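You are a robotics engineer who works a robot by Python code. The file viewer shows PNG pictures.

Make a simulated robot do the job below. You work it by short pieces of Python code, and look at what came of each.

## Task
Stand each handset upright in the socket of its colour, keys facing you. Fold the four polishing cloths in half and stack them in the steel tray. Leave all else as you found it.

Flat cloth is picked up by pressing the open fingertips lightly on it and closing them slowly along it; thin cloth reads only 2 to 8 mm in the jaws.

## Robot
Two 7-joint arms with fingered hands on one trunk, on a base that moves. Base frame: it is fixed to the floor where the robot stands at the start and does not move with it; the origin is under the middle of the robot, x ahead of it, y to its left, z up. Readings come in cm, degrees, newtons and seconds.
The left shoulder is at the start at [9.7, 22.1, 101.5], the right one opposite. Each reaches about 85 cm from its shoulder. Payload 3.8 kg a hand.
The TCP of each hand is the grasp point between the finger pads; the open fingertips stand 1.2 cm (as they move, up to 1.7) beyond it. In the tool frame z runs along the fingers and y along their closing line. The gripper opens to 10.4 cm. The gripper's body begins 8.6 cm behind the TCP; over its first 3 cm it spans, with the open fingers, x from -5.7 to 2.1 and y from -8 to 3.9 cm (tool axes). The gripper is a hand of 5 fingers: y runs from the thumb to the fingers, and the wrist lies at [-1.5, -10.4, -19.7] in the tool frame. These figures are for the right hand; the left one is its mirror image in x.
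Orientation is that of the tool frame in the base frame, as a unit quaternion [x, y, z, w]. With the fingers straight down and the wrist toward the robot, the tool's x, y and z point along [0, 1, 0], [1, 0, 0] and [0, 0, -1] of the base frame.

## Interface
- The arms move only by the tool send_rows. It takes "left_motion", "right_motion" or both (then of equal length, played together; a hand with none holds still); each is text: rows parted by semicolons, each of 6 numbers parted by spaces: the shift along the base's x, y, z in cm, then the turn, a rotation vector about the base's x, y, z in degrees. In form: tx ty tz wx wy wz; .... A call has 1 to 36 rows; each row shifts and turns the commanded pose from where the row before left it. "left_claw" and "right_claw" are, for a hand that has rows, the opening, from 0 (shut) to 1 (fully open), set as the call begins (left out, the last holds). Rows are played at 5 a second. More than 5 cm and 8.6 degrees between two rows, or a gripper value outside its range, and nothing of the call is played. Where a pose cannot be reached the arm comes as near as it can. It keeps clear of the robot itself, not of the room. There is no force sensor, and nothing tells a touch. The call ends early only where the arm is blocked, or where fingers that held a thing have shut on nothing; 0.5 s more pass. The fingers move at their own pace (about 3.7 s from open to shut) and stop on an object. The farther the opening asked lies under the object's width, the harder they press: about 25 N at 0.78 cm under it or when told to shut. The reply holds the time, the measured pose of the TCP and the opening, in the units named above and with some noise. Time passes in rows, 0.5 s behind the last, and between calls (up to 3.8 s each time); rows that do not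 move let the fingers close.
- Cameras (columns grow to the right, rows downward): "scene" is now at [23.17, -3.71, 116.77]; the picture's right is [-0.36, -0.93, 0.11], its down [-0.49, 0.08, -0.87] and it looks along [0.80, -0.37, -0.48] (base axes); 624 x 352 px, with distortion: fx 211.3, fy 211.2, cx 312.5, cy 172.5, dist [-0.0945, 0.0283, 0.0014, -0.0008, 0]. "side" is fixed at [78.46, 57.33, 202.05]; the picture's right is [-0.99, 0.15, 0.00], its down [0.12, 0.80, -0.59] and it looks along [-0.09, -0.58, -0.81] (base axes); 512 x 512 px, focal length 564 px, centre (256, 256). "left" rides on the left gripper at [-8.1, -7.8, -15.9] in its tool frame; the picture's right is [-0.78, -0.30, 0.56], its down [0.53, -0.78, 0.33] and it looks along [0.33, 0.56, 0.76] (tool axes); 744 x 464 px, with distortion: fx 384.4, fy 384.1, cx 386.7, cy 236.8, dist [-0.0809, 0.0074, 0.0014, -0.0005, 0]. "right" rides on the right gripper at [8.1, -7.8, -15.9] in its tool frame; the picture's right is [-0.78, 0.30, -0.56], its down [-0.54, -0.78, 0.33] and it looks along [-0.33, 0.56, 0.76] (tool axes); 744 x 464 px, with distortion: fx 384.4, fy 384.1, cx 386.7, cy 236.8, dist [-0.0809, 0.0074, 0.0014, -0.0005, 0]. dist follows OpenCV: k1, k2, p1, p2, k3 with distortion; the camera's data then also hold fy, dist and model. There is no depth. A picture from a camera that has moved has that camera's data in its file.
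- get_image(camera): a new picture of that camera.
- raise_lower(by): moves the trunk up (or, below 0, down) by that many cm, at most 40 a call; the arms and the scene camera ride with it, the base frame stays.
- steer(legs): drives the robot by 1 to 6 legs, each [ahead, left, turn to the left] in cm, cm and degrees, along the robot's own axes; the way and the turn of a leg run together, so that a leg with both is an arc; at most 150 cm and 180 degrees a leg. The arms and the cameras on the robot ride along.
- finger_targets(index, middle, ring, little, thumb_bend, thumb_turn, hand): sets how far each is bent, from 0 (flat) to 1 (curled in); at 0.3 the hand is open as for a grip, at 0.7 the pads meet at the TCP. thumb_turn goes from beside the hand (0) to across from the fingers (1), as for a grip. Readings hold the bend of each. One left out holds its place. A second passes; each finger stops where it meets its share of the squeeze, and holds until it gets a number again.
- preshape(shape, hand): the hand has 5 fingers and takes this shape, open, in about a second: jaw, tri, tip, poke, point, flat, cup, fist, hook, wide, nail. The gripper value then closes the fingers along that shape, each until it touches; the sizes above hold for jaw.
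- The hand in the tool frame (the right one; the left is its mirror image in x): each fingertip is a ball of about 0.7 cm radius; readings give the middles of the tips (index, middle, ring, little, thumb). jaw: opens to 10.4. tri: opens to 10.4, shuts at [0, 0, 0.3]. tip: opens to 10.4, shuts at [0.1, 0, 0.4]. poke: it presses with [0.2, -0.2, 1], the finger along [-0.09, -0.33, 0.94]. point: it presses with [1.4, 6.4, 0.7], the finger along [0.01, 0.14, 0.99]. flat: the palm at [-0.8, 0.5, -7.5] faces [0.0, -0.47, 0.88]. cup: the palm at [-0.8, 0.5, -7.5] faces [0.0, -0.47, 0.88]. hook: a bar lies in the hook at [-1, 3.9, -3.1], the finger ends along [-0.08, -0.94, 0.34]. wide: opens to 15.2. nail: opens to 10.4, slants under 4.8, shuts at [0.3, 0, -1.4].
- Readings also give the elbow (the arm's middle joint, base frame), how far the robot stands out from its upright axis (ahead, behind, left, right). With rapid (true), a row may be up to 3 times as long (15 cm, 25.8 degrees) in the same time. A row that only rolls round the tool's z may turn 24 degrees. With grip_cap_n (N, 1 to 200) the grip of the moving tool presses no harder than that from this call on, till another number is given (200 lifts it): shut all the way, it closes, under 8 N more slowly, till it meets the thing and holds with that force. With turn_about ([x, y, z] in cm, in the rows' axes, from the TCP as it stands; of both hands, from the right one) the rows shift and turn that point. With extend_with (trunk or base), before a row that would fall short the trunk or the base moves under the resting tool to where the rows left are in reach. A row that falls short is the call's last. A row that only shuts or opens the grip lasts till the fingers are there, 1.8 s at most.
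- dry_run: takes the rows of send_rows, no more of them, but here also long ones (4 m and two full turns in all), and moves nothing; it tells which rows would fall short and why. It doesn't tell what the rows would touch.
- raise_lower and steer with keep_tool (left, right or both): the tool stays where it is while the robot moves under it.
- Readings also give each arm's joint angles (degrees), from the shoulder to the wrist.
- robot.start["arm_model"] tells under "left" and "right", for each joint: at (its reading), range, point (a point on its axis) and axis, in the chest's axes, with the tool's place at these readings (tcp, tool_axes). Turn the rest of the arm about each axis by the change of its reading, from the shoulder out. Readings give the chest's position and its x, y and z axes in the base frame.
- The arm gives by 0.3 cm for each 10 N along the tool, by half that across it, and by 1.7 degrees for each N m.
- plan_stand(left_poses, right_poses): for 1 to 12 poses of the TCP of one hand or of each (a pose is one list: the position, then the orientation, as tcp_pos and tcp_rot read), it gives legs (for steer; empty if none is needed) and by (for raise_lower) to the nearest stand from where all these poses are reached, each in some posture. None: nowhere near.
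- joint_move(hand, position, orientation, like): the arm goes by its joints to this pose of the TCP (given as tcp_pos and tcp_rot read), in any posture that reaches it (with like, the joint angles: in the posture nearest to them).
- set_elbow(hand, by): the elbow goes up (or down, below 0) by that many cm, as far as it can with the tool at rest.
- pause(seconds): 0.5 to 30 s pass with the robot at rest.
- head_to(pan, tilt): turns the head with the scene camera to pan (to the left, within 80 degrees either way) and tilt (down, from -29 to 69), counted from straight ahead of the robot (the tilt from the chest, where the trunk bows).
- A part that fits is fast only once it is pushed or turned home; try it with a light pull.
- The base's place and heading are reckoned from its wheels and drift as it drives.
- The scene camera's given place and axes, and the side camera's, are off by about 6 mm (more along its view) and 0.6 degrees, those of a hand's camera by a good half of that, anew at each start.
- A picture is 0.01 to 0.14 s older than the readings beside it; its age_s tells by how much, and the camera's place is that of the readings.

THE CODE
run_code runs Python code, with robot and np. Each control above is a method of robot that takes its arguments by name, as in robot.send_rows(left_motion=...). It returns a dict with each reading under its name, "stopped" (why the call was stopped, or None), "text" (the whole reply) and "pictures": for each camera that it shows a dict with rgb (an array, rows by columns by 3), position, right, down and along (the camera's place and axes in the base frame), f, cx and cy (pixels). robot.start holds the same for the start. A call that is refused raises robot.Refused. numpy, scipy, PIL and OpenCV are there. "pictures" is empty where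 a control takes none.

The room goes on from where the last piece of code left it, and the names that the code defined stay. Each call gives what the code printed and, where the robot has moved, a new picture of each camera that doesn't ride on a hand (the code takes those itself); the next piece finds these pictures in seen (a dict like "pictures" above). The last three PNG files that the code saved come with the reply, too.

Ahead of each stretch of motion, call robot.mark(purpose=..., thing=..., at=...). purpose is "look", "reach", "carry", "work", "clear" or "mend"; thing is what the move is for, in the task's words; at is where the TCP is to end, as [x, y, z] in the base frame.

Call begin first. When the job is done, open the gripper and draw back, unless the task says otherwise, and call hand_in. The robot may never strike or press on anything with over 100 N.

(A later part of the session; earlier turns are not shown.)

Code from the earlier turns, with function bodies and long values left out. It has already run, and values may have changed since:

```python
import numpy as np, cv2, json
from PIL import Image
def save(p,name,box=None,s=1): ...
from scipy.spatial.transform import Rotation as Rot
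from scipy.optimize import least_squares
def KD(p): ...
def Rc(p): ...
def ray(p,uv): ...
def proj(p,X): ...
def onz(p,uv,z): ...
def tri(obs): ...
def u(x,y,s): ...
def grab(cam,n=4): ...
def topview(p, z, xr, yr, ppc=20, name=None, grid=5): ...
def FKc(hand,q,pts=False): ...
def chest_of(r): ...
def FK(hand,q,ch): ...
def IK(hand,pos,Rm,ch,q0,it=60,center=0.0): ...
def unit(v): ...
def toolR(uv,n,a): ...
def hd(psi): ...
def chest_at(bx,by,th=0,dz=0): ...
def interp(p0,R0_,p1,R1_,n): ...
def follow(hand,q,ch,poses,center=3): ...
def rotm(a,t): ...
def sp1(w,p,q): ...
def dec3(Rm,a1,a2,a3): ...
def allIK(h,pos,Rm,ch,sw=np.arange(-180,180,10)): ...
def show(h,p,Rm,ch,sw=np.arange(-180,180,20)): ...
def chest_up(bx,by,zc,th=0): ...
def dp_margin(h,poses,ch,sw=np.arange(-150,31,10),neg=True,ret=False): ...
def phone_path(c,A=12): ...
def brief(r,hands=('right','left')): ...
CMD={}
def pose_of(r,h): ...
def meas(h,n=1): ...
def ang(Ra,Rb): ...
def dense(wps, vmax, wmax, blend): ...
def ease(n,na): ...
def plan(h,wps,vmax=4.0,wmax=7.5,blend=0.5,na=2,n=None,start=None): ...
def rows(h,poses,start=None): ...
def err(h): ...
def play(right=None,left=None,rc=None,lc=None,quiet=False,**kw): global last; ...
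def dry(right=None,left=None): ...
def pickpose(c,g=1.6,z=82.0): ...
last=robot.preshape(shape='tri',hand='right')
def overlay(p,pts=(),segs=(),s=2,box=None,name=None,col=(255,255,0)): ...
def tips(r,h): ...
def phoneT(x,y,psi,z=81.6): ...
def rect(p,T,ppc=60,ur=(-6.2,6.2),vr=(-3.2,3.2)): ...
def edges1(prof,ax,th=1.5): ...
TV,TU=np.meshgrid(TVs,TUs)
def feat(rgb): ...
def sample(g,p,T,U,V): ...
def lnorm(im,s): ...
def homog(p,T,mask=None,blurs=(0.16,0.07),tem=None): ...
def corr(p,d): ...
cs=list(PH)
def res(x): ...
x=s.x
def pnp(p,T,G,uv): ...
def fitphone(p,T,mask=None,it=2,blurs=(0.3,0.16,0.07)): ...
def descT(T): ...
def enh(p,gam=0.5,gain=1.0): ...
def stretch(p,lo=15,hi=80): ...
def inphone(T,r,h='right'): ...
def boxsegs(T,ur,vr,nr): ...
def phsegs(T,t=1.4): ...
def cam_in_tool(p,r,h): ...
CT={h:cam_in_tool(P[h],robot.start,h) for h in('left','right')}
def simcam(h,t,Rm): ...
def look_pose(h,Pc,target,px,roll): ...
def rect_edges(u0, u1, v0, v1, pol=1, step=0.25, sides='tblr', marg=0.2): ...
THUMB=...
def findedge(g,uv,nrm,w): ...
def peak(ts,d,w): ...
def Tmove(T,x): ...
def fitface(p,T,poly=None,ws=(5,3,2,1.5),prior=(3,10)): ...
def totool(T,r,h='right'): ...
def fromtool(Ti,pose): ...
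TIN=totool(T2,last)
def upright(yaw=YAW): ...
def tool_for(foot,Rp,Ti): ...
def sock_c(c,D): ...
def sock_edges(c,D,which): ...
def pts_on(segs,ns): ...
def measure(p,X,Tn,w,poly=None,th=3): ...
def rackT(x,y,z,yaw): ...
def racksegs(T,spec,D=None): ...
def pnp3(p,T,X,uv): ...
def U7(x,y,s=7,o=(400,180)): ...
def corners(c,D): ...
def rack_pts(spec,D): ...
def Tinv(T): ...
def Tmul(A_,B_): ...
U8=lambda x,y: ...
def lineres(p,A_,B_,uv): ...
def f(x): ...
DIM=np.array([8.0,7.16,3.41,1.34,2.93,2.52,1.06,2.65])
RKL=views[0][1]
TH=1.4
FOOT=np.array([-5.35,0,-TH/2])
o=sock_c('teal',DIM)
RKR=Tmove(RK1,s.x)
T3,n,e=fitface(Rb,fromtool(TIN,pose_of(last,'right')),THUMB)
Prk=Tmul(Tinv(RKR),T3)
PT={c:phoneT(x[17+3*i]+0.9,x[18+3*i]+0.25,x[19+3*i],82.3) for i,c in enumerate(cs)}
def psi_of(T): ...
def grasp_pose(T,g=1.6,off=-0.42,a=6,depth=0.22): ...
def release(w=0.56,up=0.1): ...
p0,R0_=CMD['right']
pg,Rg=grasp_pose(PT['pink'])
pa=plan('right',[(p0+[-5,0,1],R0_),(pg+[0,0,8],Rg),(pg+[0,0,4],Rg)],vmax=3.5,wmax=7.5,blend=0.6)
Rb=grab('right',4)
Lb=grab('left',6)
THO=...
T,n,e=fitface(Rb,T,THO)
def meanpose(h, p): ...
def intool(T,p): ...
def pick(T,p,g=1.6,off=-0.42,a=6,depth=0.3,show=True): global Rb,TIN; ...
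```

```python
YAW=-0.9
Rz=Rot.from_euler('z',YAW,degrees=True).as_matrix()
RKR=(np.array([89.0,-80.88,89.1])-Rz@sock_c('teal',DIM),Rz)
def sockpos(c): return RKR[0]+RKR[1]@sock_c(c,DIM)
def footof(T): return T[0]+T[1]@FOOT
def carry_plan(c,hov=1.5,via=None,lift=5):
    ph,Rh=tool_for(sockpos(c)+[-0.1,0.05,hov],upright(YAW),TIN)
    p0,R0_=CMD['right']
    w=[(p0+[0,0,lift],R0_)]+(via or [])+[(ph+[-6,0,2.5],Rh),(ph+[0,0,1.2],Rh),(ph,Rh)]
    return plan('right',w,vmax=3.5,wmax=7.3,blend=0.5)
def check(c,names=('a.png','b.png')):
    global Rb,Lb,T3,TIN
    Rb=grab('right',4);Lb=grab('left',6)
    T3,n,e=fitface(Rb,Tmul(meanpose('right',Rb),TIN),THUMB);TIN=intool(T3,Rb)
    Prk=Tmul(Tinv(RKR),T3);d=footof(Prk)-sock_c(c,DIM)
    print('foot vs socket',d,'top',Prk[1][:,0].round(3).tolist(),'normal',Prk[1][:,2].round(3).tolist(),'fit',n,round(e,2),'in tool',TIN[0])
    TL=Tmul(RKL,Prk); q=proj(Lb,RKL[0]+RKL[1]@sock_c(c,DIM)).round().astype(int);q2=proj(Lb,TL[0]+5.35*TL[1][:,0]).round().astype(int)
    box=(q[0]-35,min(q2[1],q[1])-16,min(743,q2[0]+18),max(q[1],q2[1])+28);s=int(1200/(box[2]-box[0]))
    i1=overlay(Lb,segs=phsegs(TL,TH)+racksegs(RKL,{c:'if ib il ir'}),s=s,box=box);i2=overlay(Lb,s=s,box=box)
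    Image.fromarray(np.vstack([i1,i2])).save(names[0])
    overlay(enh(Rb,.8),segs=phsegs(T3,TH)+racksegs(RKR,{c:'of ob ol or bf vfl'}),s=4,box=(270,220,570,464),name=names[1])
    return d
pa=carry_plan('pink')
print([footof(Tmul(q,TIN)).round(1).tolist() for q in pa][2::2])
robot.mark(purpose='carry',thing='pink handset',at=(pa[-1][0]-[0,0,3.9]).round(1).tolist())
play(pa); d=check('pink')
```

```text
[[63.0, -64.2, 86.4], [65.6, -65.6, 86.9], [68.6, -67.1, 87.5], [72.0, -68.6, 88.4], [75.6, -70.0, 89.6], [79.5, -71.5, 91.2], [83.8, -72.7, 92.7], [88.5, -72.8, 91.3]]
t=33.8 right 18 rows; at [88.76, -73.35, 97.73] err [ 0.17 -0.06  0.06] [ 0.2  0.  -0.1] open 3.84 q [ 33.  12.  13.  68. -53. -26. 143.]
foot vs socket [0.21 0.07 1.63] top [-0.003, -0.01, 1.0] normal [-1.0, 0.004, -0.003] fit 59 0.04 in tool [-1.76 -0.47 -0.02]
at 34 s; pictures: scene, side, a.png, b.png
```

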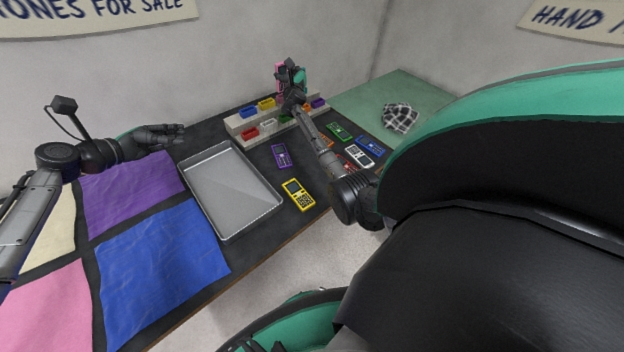

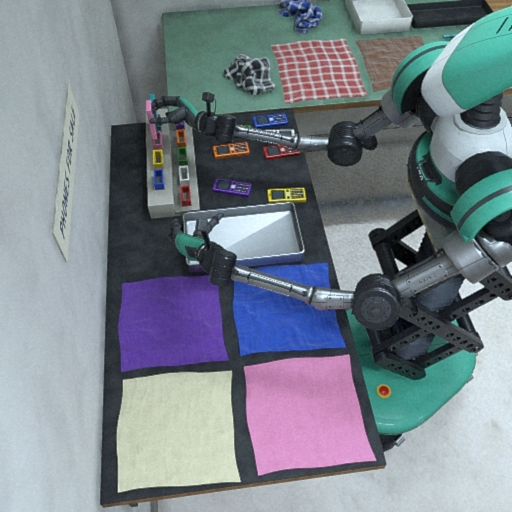

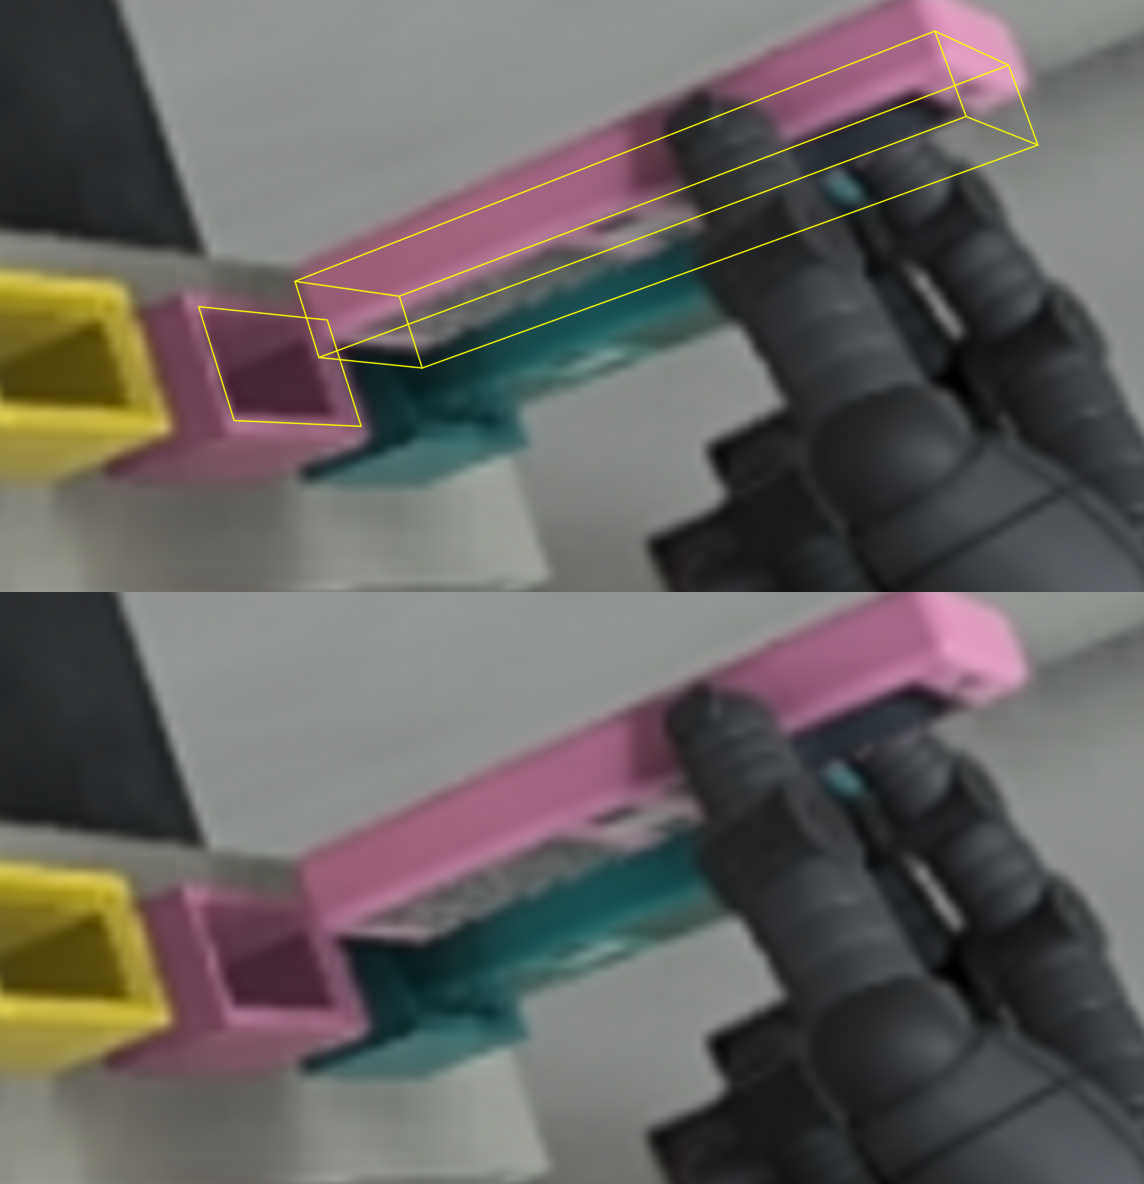

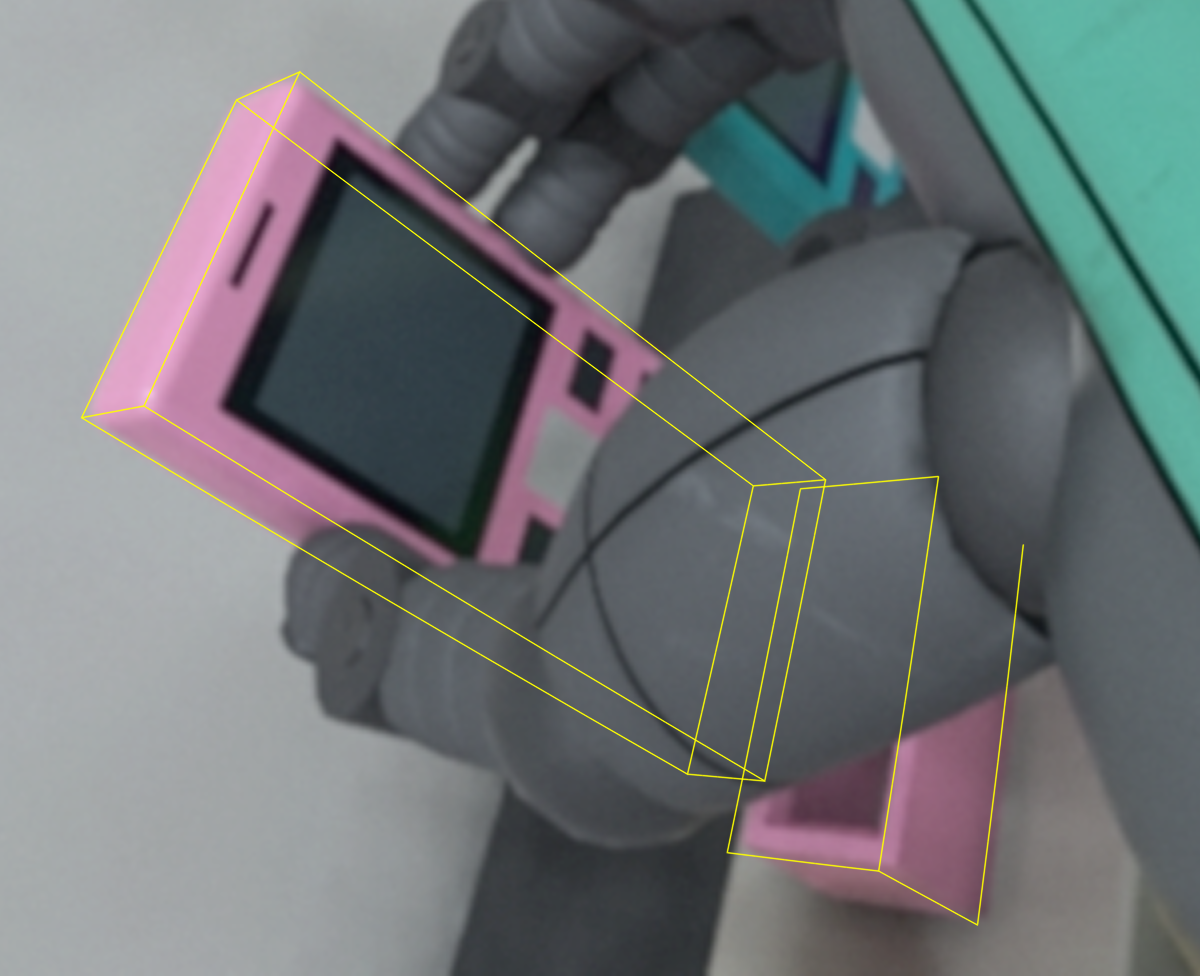

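```python
def joint_check(c,showname=None):
    """refines the rack pose in the right hand's frame from both hand cameras"""
    global RKR
    o=sock_c(c,DIM); w_=2.2; L_=5.35
    segP=[([-5.0,w_,-TH],[0.3,w_,-TH]),([2.6,w_,-TH],[5.1,w_,-TH]),([L_-.04,w_,-TH+.04],[L_-.04,-w_,-TH+.04]),([L_-.04,-w_+.04,-TH],[L_-.04,-w_+.04,0]),
          ([-L_+.04,w_,-.04],[-L_+.04,-w_,-.04]),([-L_+.04,w_-.04,-TH],[-L_+.04,w_-.04,0]),([-5.0,-w_,0],[-1.5,-w_,0])]
    XP,TP=pts_on([(np.array(a_),np.array(b_)) for a_,b_ in segP],[10,6,6,4,6,3,5])
    sg=sock_edges(c,DIM,'of ob ol bf vfl il if'); 
    XS,TS=pts_on(sg,[14,14,7,14,6,5,14])
    poly=np.array([(300,300),(300,440),(430,434),(455,424),(480,416),(505,402),(533,388),(540,400),(575,464),(744,464),(744,300)],np.float32)
    base=(RKR[0]+RKR[1]@o,RKR[1]); xx=np.zeros(6)
    def rk(x):
        t=Tmove(base,x);return t[0]-t[1]@o,t[1]
    for w in(5,3,2,1.3):
        K_=rk(xx);TL=Tmul(RKL,Tmul(Tinv(K_),T3))
        m1,n1,k1=measure(Lb,TL[0]+XP@TL[1].T,TP@TL[1].T,w); m2,n2,k2=measure(Rb,K_[0]+XS@K_[1].T,TS@K_[1].T,min(w,3) ,poly,th=2.5)
        if w==5:k2[:]=False
        def f(x):
            K_=rk(x);TL=Tmul(RKL,Tmul(Tinv(K_),T3))
            return np.r_[((proj(Lb,TL[0]+XP@TL[1].T)-m1)*n1).sum(1)[k1],0.6*((proj(Rb,K_[0]+XS@K_[1].T)-m2)*n2).sum(1)[k2],x[:3]*0.8,x[3:]*0.2]
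        s=least_squares(f,xx,loss='soft_l1',f_scale=0.25);xx=s.x
    RKR=rk(xx);Prk=Tmul(Tinv(RKR),T3);d=footof(Prk)-o
    print('shift',xx,'n',k1.sum(),k2.sum(),'med',np.median(np.abs(s.fun)).round(2),'\n foot vs socket',d,'top',Prk[1][:,0].round(3).tolist(),'normal',Prk[1][:,2].round(3).tolist())
    TL=Tmul(RKL,Prk); q=proj(Lb,RKL[0]+RKL[1]@o).round().astype(int);q2=proj(Lb,TL[0]+5.35*TL[1][:,0]).round().astype(int)
    box=(q[0]-35,max(0,min(q2[1],q[1])-22),min(743,q2[0]+18),max(q[1],q2[1])+28);s_=1100/(box[2]-box[0])
    i1=overlay(Lb,segs=phsegs(TL,TH)+racksegs(RKL,{c:'if ib il ir'}),s=s_,box=box)
    i2=overlay(enh(Rb,.8),segs=phsegs(T3,TH)+racksegs(RKR,{c:'of ob ol or bf vfl il if'}),s=5,box=(380,350,600,464))
    W=min(i1.shape[1],i2.shape[1]);Image.fromarray(np.vstack([i1[:,:W],i2[:,:W]])).save(showname or 'a.png')
    return d
RKR0=RKR
d=joint_check('pink'); print(sockpos('pink'),Rot.from_matrix(RKR[1]).as_rotvec(degrees=True))
```

```text
shift [-0.54 -0.41  0.17 -0.89  4.45 -1.36] n 26 13 med 0.23 
 foot vs socket [0.61 0.49 1.52] top [-0.08, -0.027, 0.996] normal [-0.997, -0.019, -0.08]
[ 88.58 -73.29  89.27] [-0.92  4.45 -2.26]
at 34 s; pictures: a.png
```

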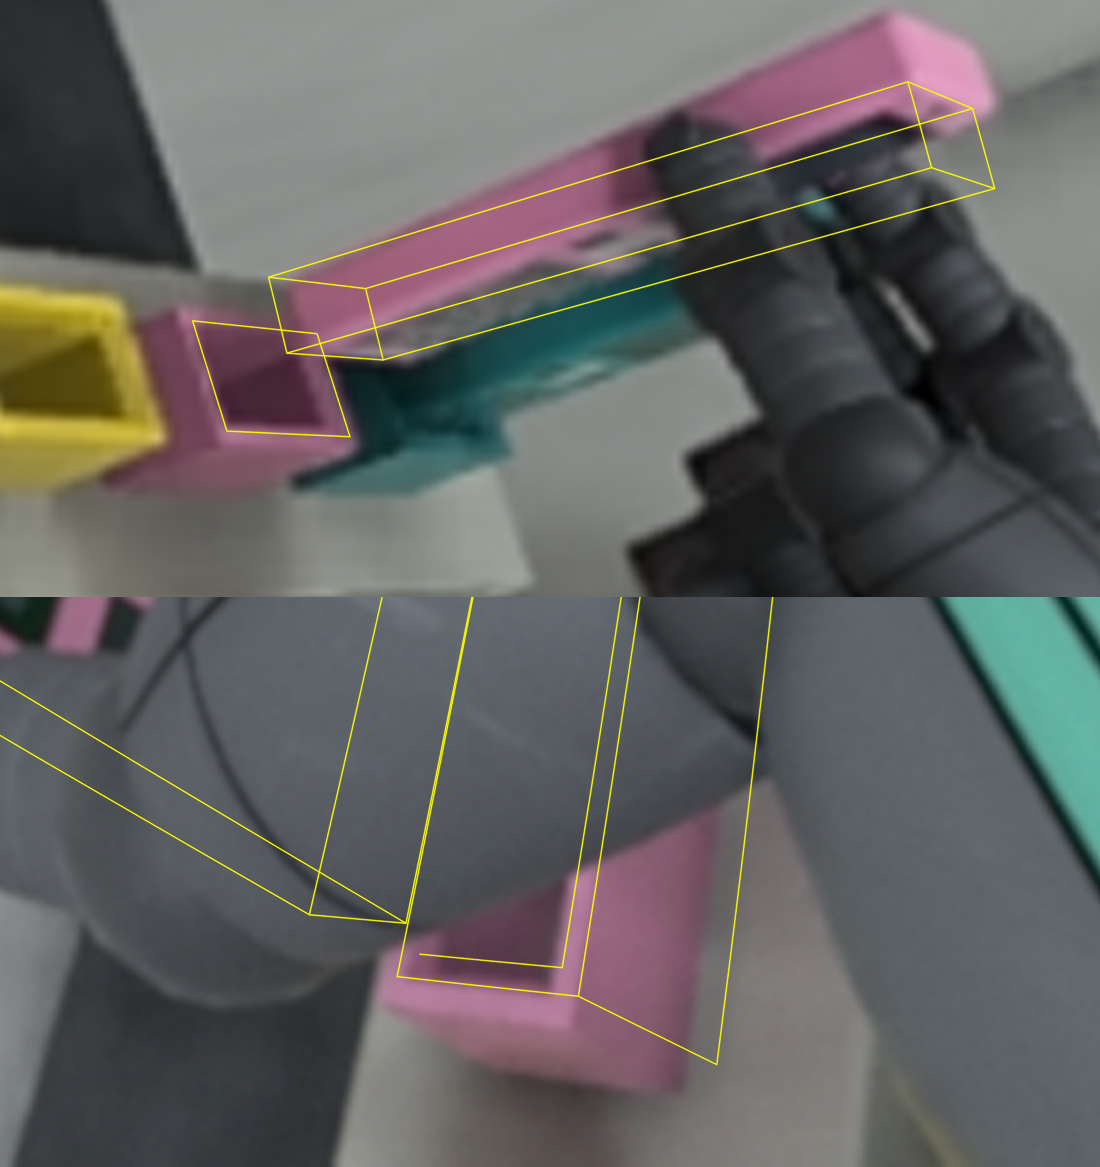

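```python
def joint_check(c,x0=np.zeros(6),ws=(2.5,2,1.5,1.2),showname=None,useR=0.6):
    global RKR
    o=sock_c(c,DIM); w_=2.2; L_=5.35
    segP=[([-5.0,w_,-TH],[0.3,w_,-TH]),([2.6,w_,-TH],[5.1,w_,-TH]),([L_-.04,w_,-TH+.04],[L_-.04,-w_,-TH+.04]),([L_-.04,-w_+.04,-TH],[L_-.04,-w_+.04,0]),
          ([-L_+.04,w_,-.04],[-L_+.04,-w_,-.04]),([-L_+.04,w_-.04,-TH],[-L_+.04,w_-.04,0]),([-5.0,-w_,0],[-1.5,-w_,0])]
    XP,TP=pts_on([(np.array(a_),np.array(b_)) for a_,b_ in segP],[10,6,6,4,6,3,5])
    XS,TS=pts_on(sock_edges(c,DIM,'of ob ol bf bl il if'),[14,14,6,20,6,5,14])
    ext=lambda k,n:pts_on([(a_+(b_-a_)*0.62,b_+(b_-a_)*.03) for a_,b_ in sock_edges(c,DIM,k)],[n]*len(k.split()))
    X2,T2_=ext('of ob bf if',5);XS=np.r_[XS,X2];TS=np.r_[TS,T2_]
    poly=np.array([(300,300),(300,440),(430,434),(455,424),(480,416),(505,402),(533,388),(540,400),(575,464),(744,464),(744,300)],np.float32)
    base=(RKR[0]+RKR[1]@o,RKR[1]); xx=np.array(x0,float)
    def rk(x):
        t=Tmove(base,x);return t[0]-t[1]@o,t[1]
    for w in ws:
        K_=rk(xx);TL=Tmul(RKL,Tmul(Tinv(K_),T3))
        m1,n1,k1=measure(Lb,TL[0]+XP@TL[1].T,TP@TL[1].T,w); m2,n2,k2=measure(Rb,K_[0]+XS@K_[1].T,TS@K_[1].T,w*1.3,poly,th=2.5)
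        def f(x):
            K_=rk(x);TL=Tmul(RKL,Tmul(Tinv(K_),T3))
            return np.r_[((proj(Lb,TL[0]+XP@TL[1].T)-m1)*n1).sum(1)[k1],useR*((proj(Rb,K_[0]+XS@K_[1].T)-m2)*n2).sum(1)[k2],(x-x0)[:3]*0.8,(x-x0)[3:]*0.3]
        s=least_squares(f,xx,loss='soft_l1',f_scale=0.25);xx=s.x
    RKR=rk(xx);Prk=Tmul(Tinv(RKR),T3);d=footof(Prk)-o
    print('shift',xx,'n',k1.sum(),k2.sum(),'med',np.median(np.abs(s.fun)).round(2),'\n foot vs socket',d,'top',Prk[1][:,0].round(3).tolist(),'normal',Prk[1][:,2].round(3).tolist(),'\n socket',sockpos(c),Rot.from_matrix(RKR[1]).as_rotvec(degrees=True))
    TL=Tmul(RKL,Prk); q=proj(Lb,RKL[0]+RKL[1]@o).round().astype(int);q2=proj(Lb,TL[0]+5.35*TL[1][:,0]).round().astype(int)
    box=(q[0]-35,max(0,min(q2[1],q[1])-22),min(743,q2[0]+22),max(q[1],q2[1])+28);s_=1100/(box[2]-box[0])
    i1=overlay(Lb,segs=phsegs(TL,TH)+racksegs(RKL,{c:'if ib il ir'}),s=s_,box=box)
    i2=overlay(enh(Rb,.8),segs=phsegs(T3,TH)+racksegs(RKR,{c:'of ob ol or bf vfl il if'}),s=5,box=(380,370,600,464))
    W=min(i1.shape[1],i2.shape[1]);Image.fromarray(np.vstack([i1[:,:W],i2[:,:W]])).save(showname or 'a.png')
    return d
RKR=RKR0
d=joint_check('pink',np.array([-0.3,0,0,0,-2.3,0]))
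```

```text
shift [-0.13 -0.17 -0.2   0.83 -2.88 -0.5 ] n 39 44 med 0.14 
 foot vs socket [0.42 0.28 1.8 ] top [0.047, 0.006, 0.999] normal [-0.999, -0.004, 0.047] 
 socket [ 88.99 -73.05  88.9 ] [ 0.85 -2.87 -1.4 ]
at 34 s; pictures: a.png
```

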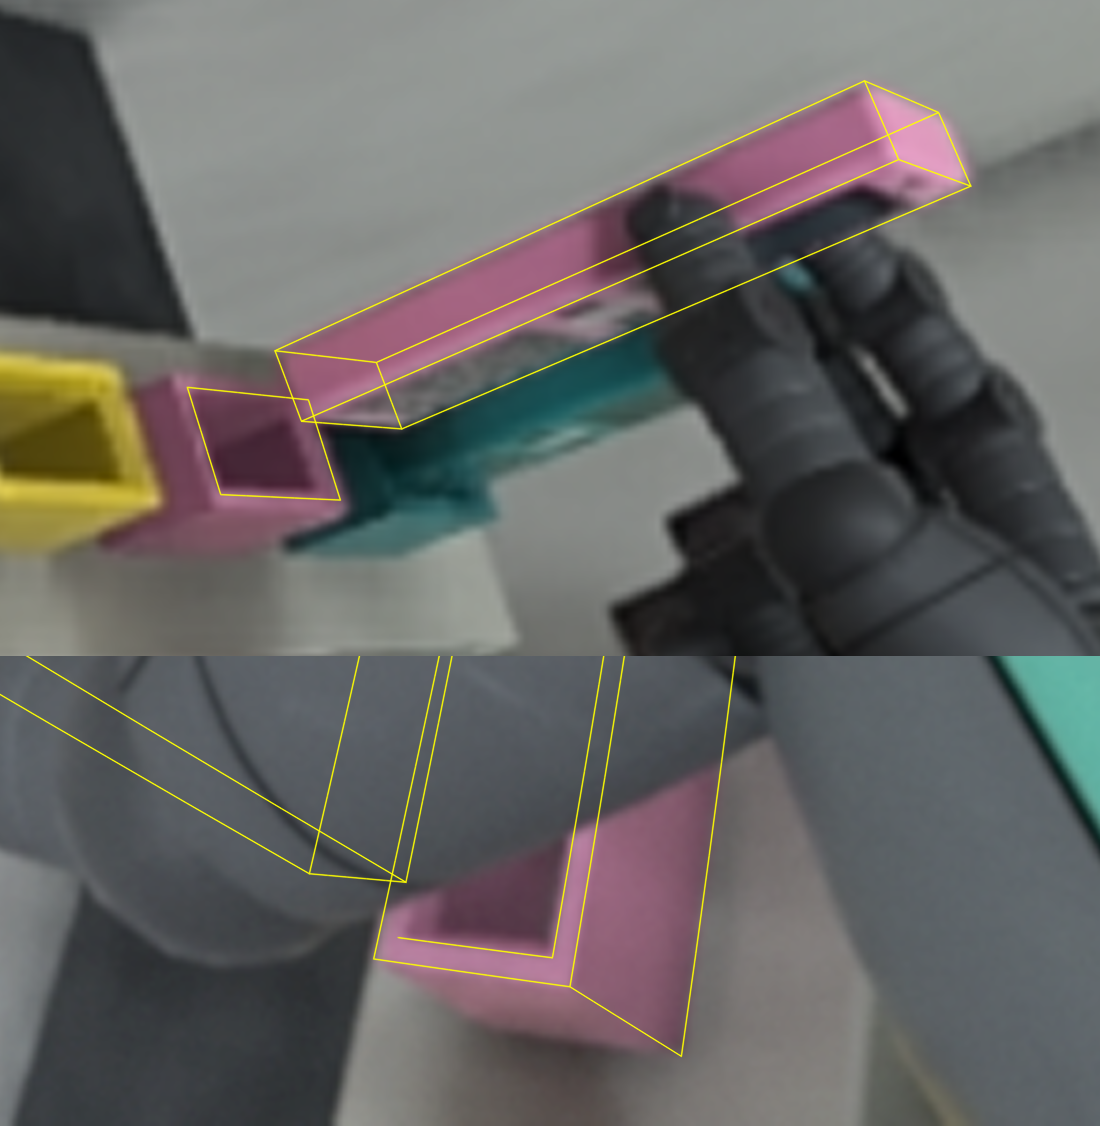

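```python
def insert(c,frac=0.85,depth=2.25,dx=0.0,dy=0.0):
    global Rb,Lb,T3
    p0,R0_=CMD['right']; f0=footof(T3); Prk=Tmul(Tinv(RKR),T3); d=footof(Prk)-sock_c(c,DIM)
    want=RKR[1]@upright(0); rv=Rot.from_matrix(want@T3[1].T).as_rotvec()*frac
    rv=np.clip(rv,-np.radians(6),np.radians(6)); Rd=Rot.from_rotvec(rv).as_matrix()
    def at(h): return f0+[-d[0]+dx,-d[1]+dy,h-d[2]]+Rd@(p0-f0),Rd@R0_
    a1=plan('right',[at(min(0.7,d[2]))],vmax=0.7,wmax=2,na=0,n=2)
    a2=plan('right',[at(-depth)],start=a1[-1],n=5,na=1)
    print('turn',np.degrees(rv))
    play(a1+a2)
    Rb=grab('right',3);Lb=grab('left',4)
    Told=TIN
    T3,n,e=fitface(Rb,Tmul(meanpose('right',Rb),TIN),THUMB);Ti=intool(T3,Rb)
    print('foot z rel',(footof(T3)-sockpos(c)).round(2),'slip',(Ti[0]-Told[0]).round(2),np.degrees(Rot.from_matrix(Ti[1]@Told[1].T).as_rotvec()).round(1))
    q=proj(Lb,RKL[0]+RKL[1]@sock_c(c,DIM)).round().astype(int)
    save(Lb,'a.png',(q[0]-40,q[1]-60,q[0]+120,q[1]+40),7)
insert('pink')
```

```text
turn [ 0.23 -2.3  -0.24]
t=35.4 right 7 rows; at [87.96, -73.64, 93.62] err [ 0.07 -0.05  0.05] [-0.   0.1 -0.2] open 3.84 q [ 32.  10.  16.  62. -75. -20. 163.]
foot z rel [-0.08 -0.07 -2.27] slip [-0.01  0.01  0.04] [-0.1  0.4 -0. ]
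at 35 s; pictures: scene, side, a.png
```

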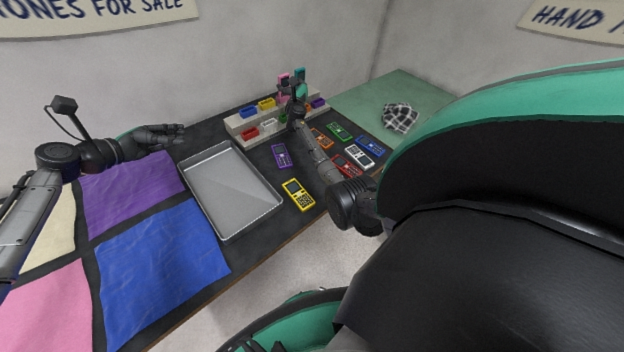

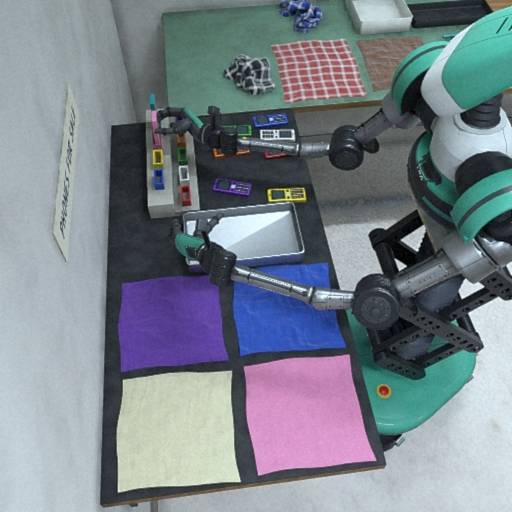

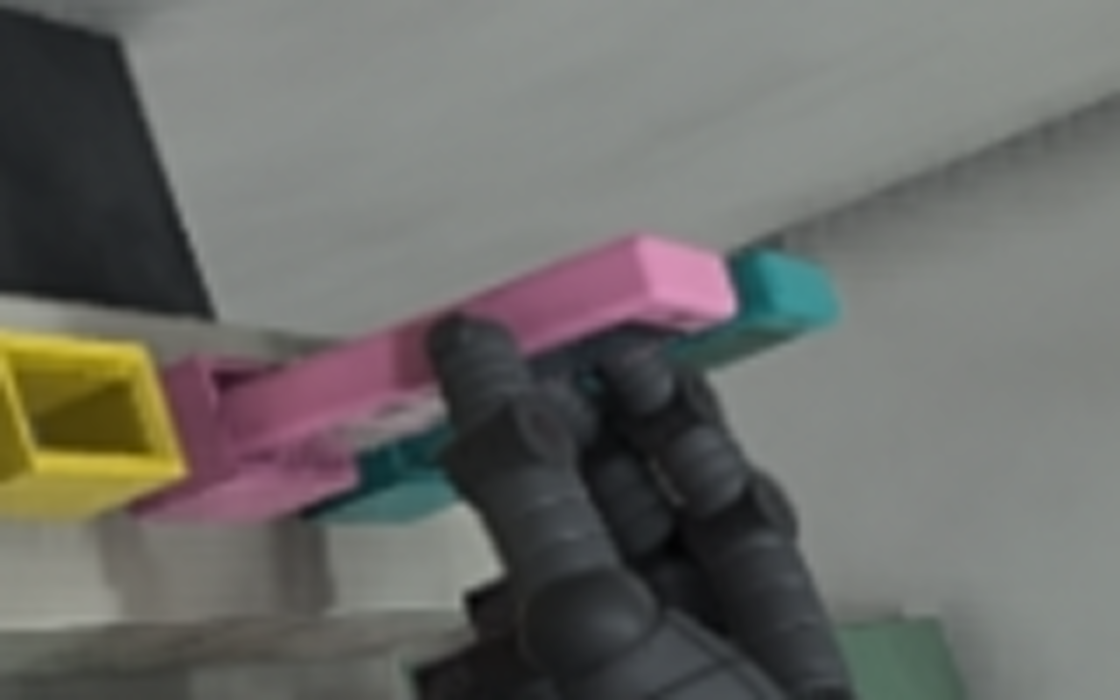

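```python
def goto_next(done,c,a=6,w=0.52,hov=4,extra=None,g=1.6):
    global Rb,Lb
    robot.mark(purpose='clear',thing=done+' handset',at=(CMD['right'][0]+[-5,0,1]).round(1).tolist())
    release(w=0.54,up=-0.1)
    p0,R0_=CMD['right']
    pg,Rg=grasp_pose(PT[c],g=g,a=a)
    pa=plan('right',[(p0+[-5,0,1],R0_)]+(extra or [])+[(pg+[0,0,hov+4],Rg),(pg+[0,0,hov],Rg)],vmax=3.8,wmax=7.5,blend=0.6)
    robot.mark(purpose='reach',thing=c+' handset',at=pg.round(1).tolist())
    play(pa,rc=w)
    return look_phone(c)
def look_phone(c):
    global Rb,Lb
    Rb=grab('right',4);Lb=grab('left',4)
    T=PT[c]
    try: T,cc,rms=fitphone(Rb,T,mask=TU>-2.5)
    except Exception as ex: print('ecc failed')
    T,n,e=fitface(Rb,T,THO);print(c,descT(T),n,round(e,2),'elbow',last['right_elbow'])
    overlay(enh(Rb,.8),segs=phsegs(T,TH),s=1.6,name='a.png');save(Lb,'b.png',(400,120,700,320),3)
    return T
T=goto_next('pink','yellow',hov=5)
```

```text
t=36.5 right 3 rows; at [87.99, -73.65, 93.58] err [ 0.1  -0.06  0.11] [-0.1  0.1 -0.2] open 5.51 q [ 32.  10.  16.  62. -75. -20. 164.]
t=39.8 right 17 rows; at [58.08, -53.19, 91.44] err [ 2.3  -1.77  4.36] [-0.3 -7.5  0.3] open 5.41 q [  15.  -15.    1.  119.  -60. -115.   63.]
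ecc failed
yellow c=[ 54.11 -51.16  82.18] top=[0.995, -0.101, 0.024] normal=[-0.022, 0.021, 1.0] psi=-5.8 52 0.04 elbow [29.39, -38.71, 93.42]
at 40 s; pictures: scene, side, a.png, b.png
```

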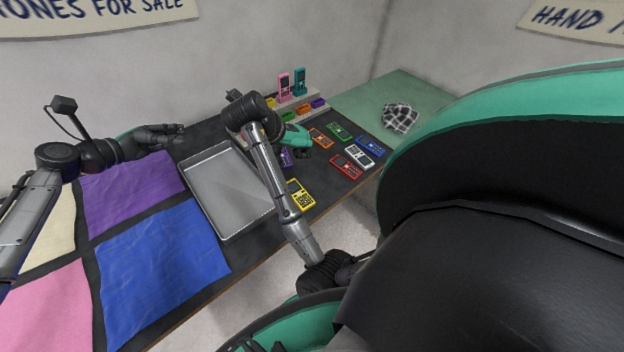

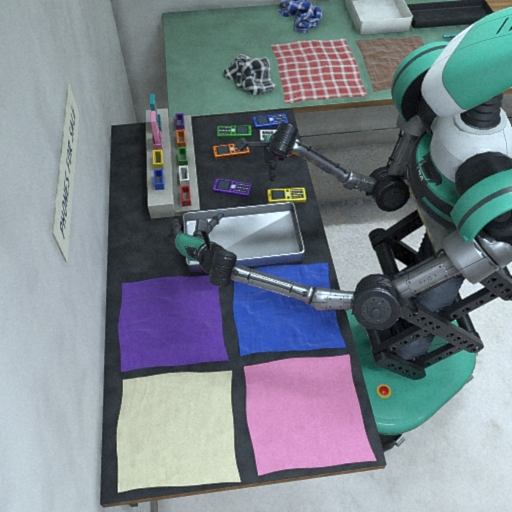

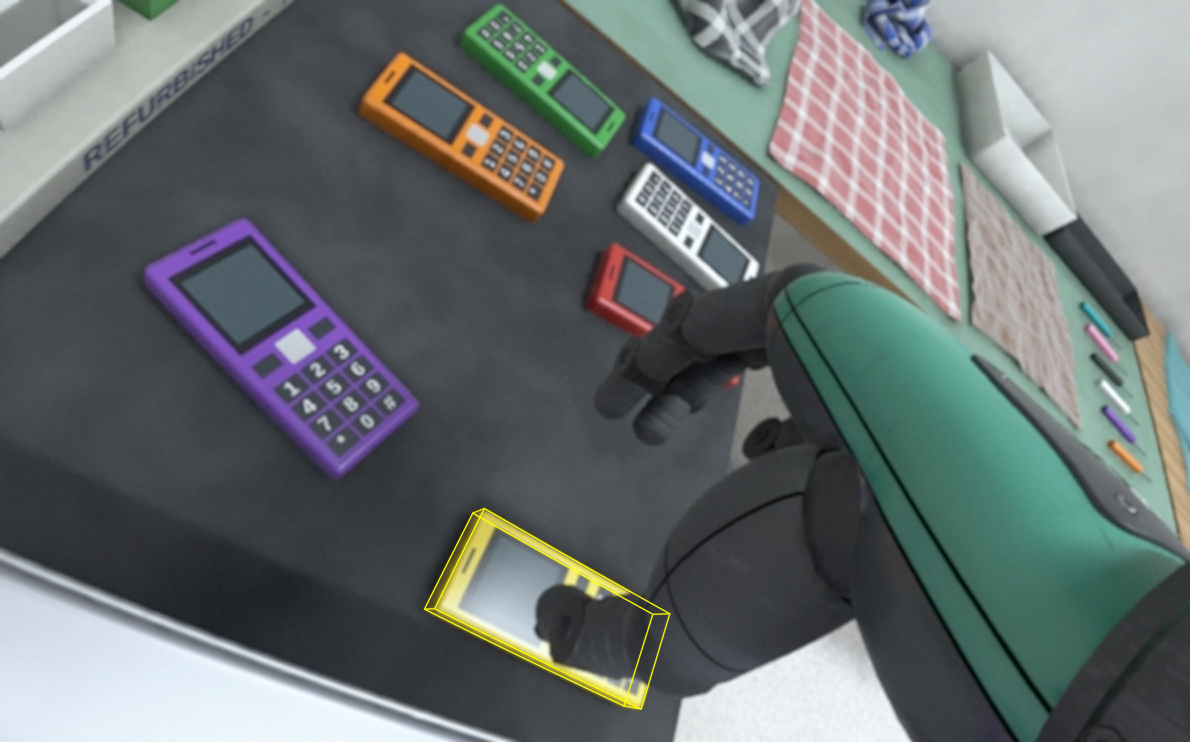

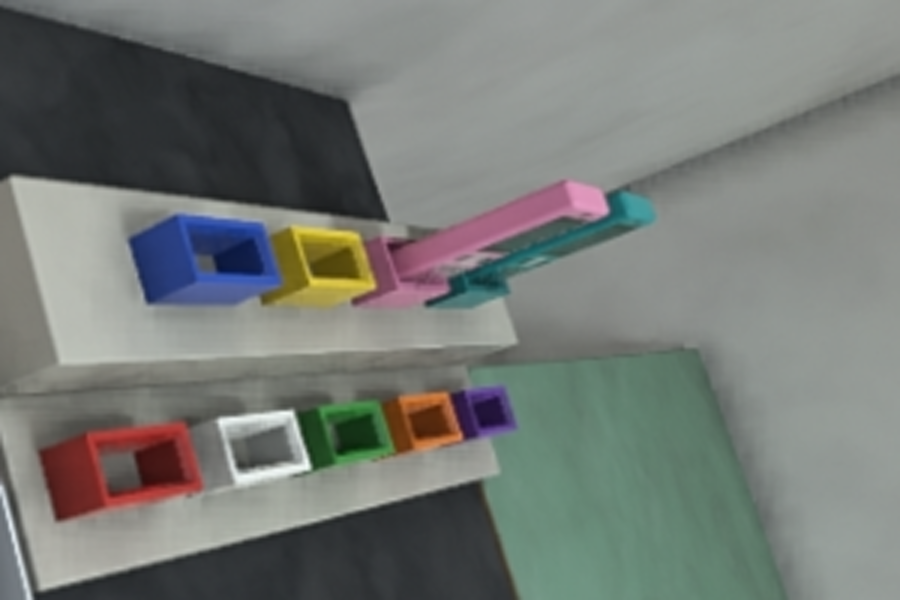

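```python
print([l for l in last['text'].split('\n')][:3], [k for k in last if k not in robot.start])
print({k:last[k] for k in last if k not in robot.start})
ch=chest_of(last)
for a_ in(6,3,0):
    pg,Rg=grasp_pose(T,a=a_); print('a',a_)
    dry(plan('right',[(pg+[0,0,3],Rg),(pg,Rg)],vmax=2.5))
    show('right',pg,Rg,ch,np.arange(-140,41,10))
```

```text
['time: 39.8', 'left_tcp_pos: [79.74, -33.32, 95.62]', 'left_tcp_rot: [0.552, 0.578, -0.538, 0.268]'] ['right hand out of reach, approached as far as the arm can', "right joints allow a turn about the tool's z of"]
{'right hand out of reach, approached as far as the arm can': "row 14 (row 14: the arm would meet the robot's body; short by 0.3 cm and 1.0 degrees)", "right joints allow a turn about the tool's z of": [0.0, -30.0]}
a 6
every row is in reach
right fingertips at the last pose, as now bent (base frame): [[56.2, -55.2, 81.4], [54.4, -55.1, 81.6], [53.9, -50.9, 87.6], [52.8, -50.6, 88.5], [56.0, -48.3, 81.6]]
    -130 [ 112.   34. -145.  110.   86.  -80.  165.] 2 [ 46. -61. 126.]
    -130 [ 112.   34. -145.  110.  -94.   80.  -15.] 2 [ 46. -61. 126.]
    -120 [ 105.   40. -136.  110.   79.  -88.  164.] 8 [ 45. -64. 123.]
    -120 [ 105.   40. -136.  110. -101.   88.  -16.] 11 [ 45. -64. 123.]
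    -110 [  96.   46. -125.  110.   73.  -95.  162.] 10 [ 44. -66. 120.]
    -110 [  96.   46. -125.  110. -107.   95.  -18.] 20 [ 44. -66. 120.]
    -100 [  85.   50. -111.  110.   66. -102.  159.] 13 [ 42. -67. 116.]
    -100 [  85.   50. -111.  110. -114.  102.  -21.] 13 [ 42. -67. 116.]
    -90 [  72.   52.  -96.  110.   59. -109.  156.] 6 [ 40. -68. 112.]
    -90 [  72.   52.  -96.  110. -121.  109.  -24.] 6 [ 40. -68. 112.]
    20 [   7.  -18.    3.  110.  -59. -109.   71.] 5 [ 26. -38.  93.]
    20 [   7.  -18.    3.  110.  121.  109. -109.] 5 [ 26. -38.  93.]
a 3
every row is in reach
right fingertips at the last pose, as now bent (base frame): [[56.2, -55.2, 81.5], [54.4, -55.1, 81.6], [53.6, -50.8, 87.5], [52.4, -50.6, 88.3], [56.0, -48.3, 81.6]]
    -130 [ 113.   34. -146.  112.   83.  -79.  169.] 1 [ 46. -61. 126.]
    -130 [ 113.   34. -146.  112.  -97.   79.  -11.] 1 [ 46. -61. 126.]
    -120 [ 106.   41. -137.  112.   77.  -87.  167.] 5 [ 45. -64. 123.]
    -120 [ 106.   41. -137.  112. -103.   87.  -13.] 10 [ 45. -64. 123.]
    -110 [  97.   46. -126.  112.   71.  -94.  165.] 7 [ 44. -66. 120.]
    -110 [  97.   46. -126.  112. -109.   94.  -15.] 21 [ 44. -66. 120.]
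    -100 [  85.   51. -112.  112.   64. -102.  162.] 10 [ 42. -67. 116.]
    -100 [  85.   51. -112.  112. -116.  102.  -18.] 13 [ 42. -67. 116.]
    -90 [  72.   53.  -96.  112.   57. -108.  158.] 7 [ 40. -68. 113.]
    -90 [  72.   53.  -96.  112. -123.  108.  -22.] 7 [ 40. -68. 113.]
    -80 [  57.   52.  -80.  112.   48. -115.  153.] 0 [ 38. -68. 109.]
    -80 [  57.   52.  -80.  112. -132.  115.  -27.] 0 [ 38. -68. 109.]
    10 [   5.   -9.   -3.  112.  -50. -114.   78.] 1 [ 25. -42.  92.]
    10 [   5.   -9.   -3.  112.  130.  114. -102.] 1 [ 25. -42.  92.]
    20 [   5.  -18.    2.  112.  -58. -107.   73.] 5 [ 25. -38.  93.]
    20 [   5.  -18.    2.  112.  122.  107. -107.] 5 [ 25. -38.  93.]
a 0
right hand would fall short: row 5, 6 (row 5: the arm would meet the robot's body; short by 1.6 cm and 0.0 degrees; another posture of the arm reaches the last pose; with extend_with the robot looks for a place from which the rows are in reach)
right fingertips at the last pose, as now bent (base frame): [[56.2, -55.2, 81.5], [54.4, -55.1, 81.5], [53.3, -50.8, 87.4], [52.1, -50.6, 88.1], [56.0, -48.3, 81.6]]
    -130 [ 113.   34. -147.  114. -100.   79.   -7.] 0 [ 46. -61. 126.]
    -120 [ 106.   41. -138.  114.   74.  -86.  171.] 1 [ 45. -64. 123.]
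    -120 [ 106.   41. -138.  114. -106.   86.   -9.] 9 [ 45. -64. 123.]
    -110 [  97.   47. -127.  114.   68.  -94.  168.] 4 [ 43. -66. 120.]
    -110 [  97.   47. -127.  114. -112.   94.  -12.] 20 [ 43. -66. 120.]
    -100 [  85.   51. -113.  114.   61. -101.  165.] 7 [ 42. -67. 116.]
    -100 [  85.   51. -113.  114. -119.  101.  -15.] 14 [ 42. -67. 116.]
    -90 [  72.   54.  -97.  114.   54. -108.  161.] 7 [ 40. -68. 113.]
    -90 [  72.   54.  -97.  114. -126.  108.  -19.] 7 [ 40. -68. 113.]
    -80 [  57.   53.  -80.  114.   46. -114.  155.] 1 [ 38. -68. 109.]
    -80 [  57.   53.  -80.  114. -134.  114.  -25.] 1 [ 38. -68. 109.]
    10 [   3.   -9.   -4.  114.  -49. -112.   81.] 3 [ 24. -42.  92.]
    10 [  3.  -9.  -4. 114. 131. 112. -99.] 3 [ 24. -42.  92.]
    20 [   3.  -17.    1.  114.  -57. -105.   76.] 6 [ 24. -38.  93.]
    20 [   3.  -17.    1.  114.  123.  105. -104.] 6 [ 24. -38.  93.]
at 40 s; pictures: scene, side
```

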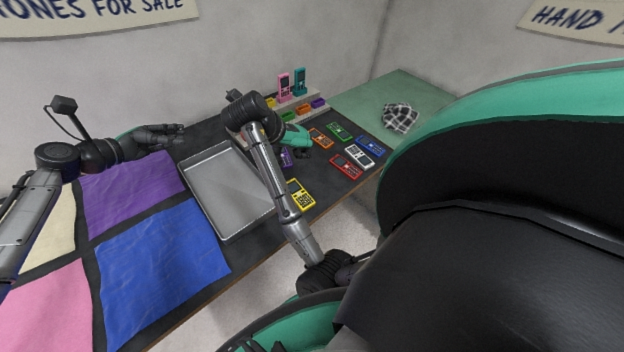

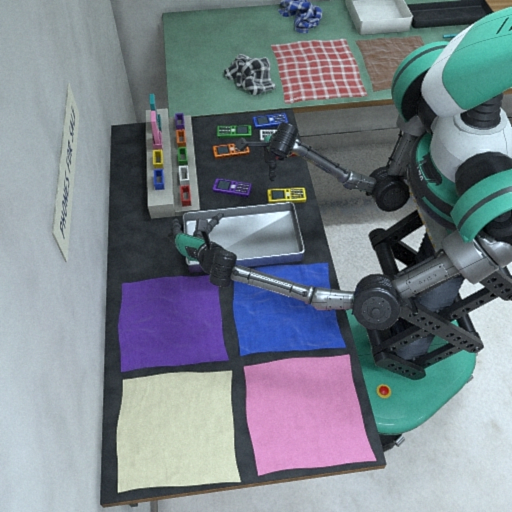

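```python
PT['yellow']=T
pg,Rg=grasp_pose(T,a=6)
play(plan('right',[(pg+[0,0,3.6],Rg)],vmax=2.5,na=1))
T=look_phone('yellow')
pg,Rg=grasp_pose(T,a=6,depth=.3)
TINg=Tmul(Tinv((pg,Rg)),T)
def carry_plan(c,hov=1.5,via=None,lift=4,start=None,Ti=None):
    Ti=Ti or TIN
    Rp=Rot.from_rotvec(0.85*Rot.from_matrix(RKR[1]@upright(0)@upright(YAW).T).as_rotvec()).as_matrix()@upright(YAW)
    ph,Rh=tool_for(sockpos(c)+[-0.15,0.05,hov],Rp,Ti)
    p0,R0_=start or CMD['right']
    w=[(p0+[0,0,lift],R0_)]+(via or [])+[(ph+[-6,0,2.5],Rh),(ph+[0,0,1.2],Rh),(ph,Rh)]
    return plan('right',w,vmax=3.5,wmax=7.3,blend=0.5,start=start)
# keep the rack model level, only the local tilt is kept apart
def relevel(c):
    global RKR,RLOC
    RLOC=RKR[1]; Rz=Rot.from_euler('z',YAW,degrees=True).as_matrix()
    return sockpos(c)-Rz@sock_c(c,DIM),Rz
RKW=relevel('pink')
def aim(c):
    global RKR
    RKR=(RKW[0]+RKW[1]@sock_c(c,DIM)-RLOC@sock_c(c,DIM),RLOC)
aim('yellow'); print(sockpos('yellow'))
dry([(pg,Rg)]+carry_plan('yellow',start=(pg,Rg),Ti=TINg))
```

```text
t=41.5 right 4 rows; at [55.73, -51.83, 85.56] err [ 0.07 -0.09 -0.04] [-0.1  0.2 -0.1] open 5.41 q [  10.  -16.    1.  113.  -60. -115.   67.]
yellow c=[ 54.08 -51.17  82.19] top=[0.995, -0.099, 0.024] normal=[-0.024, 0.001, 1.0] psi=-5.7 85 0.07 elbow [27.09, -38.39, 92.91]
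[ 89.12 -65.05  88.9 ]
every row is in reach
right fingertips at the last pose, as now bent (base frame): [[88.6, -69.0, 98.1], [88.5, -68.9, 96.3], [82.6, -64.7, 95.3], [81.8, -64.5, 94.1], [88.6, -62.1, 97.3]]
at 42 s; pictures: scene, side, a.png, b.png
```

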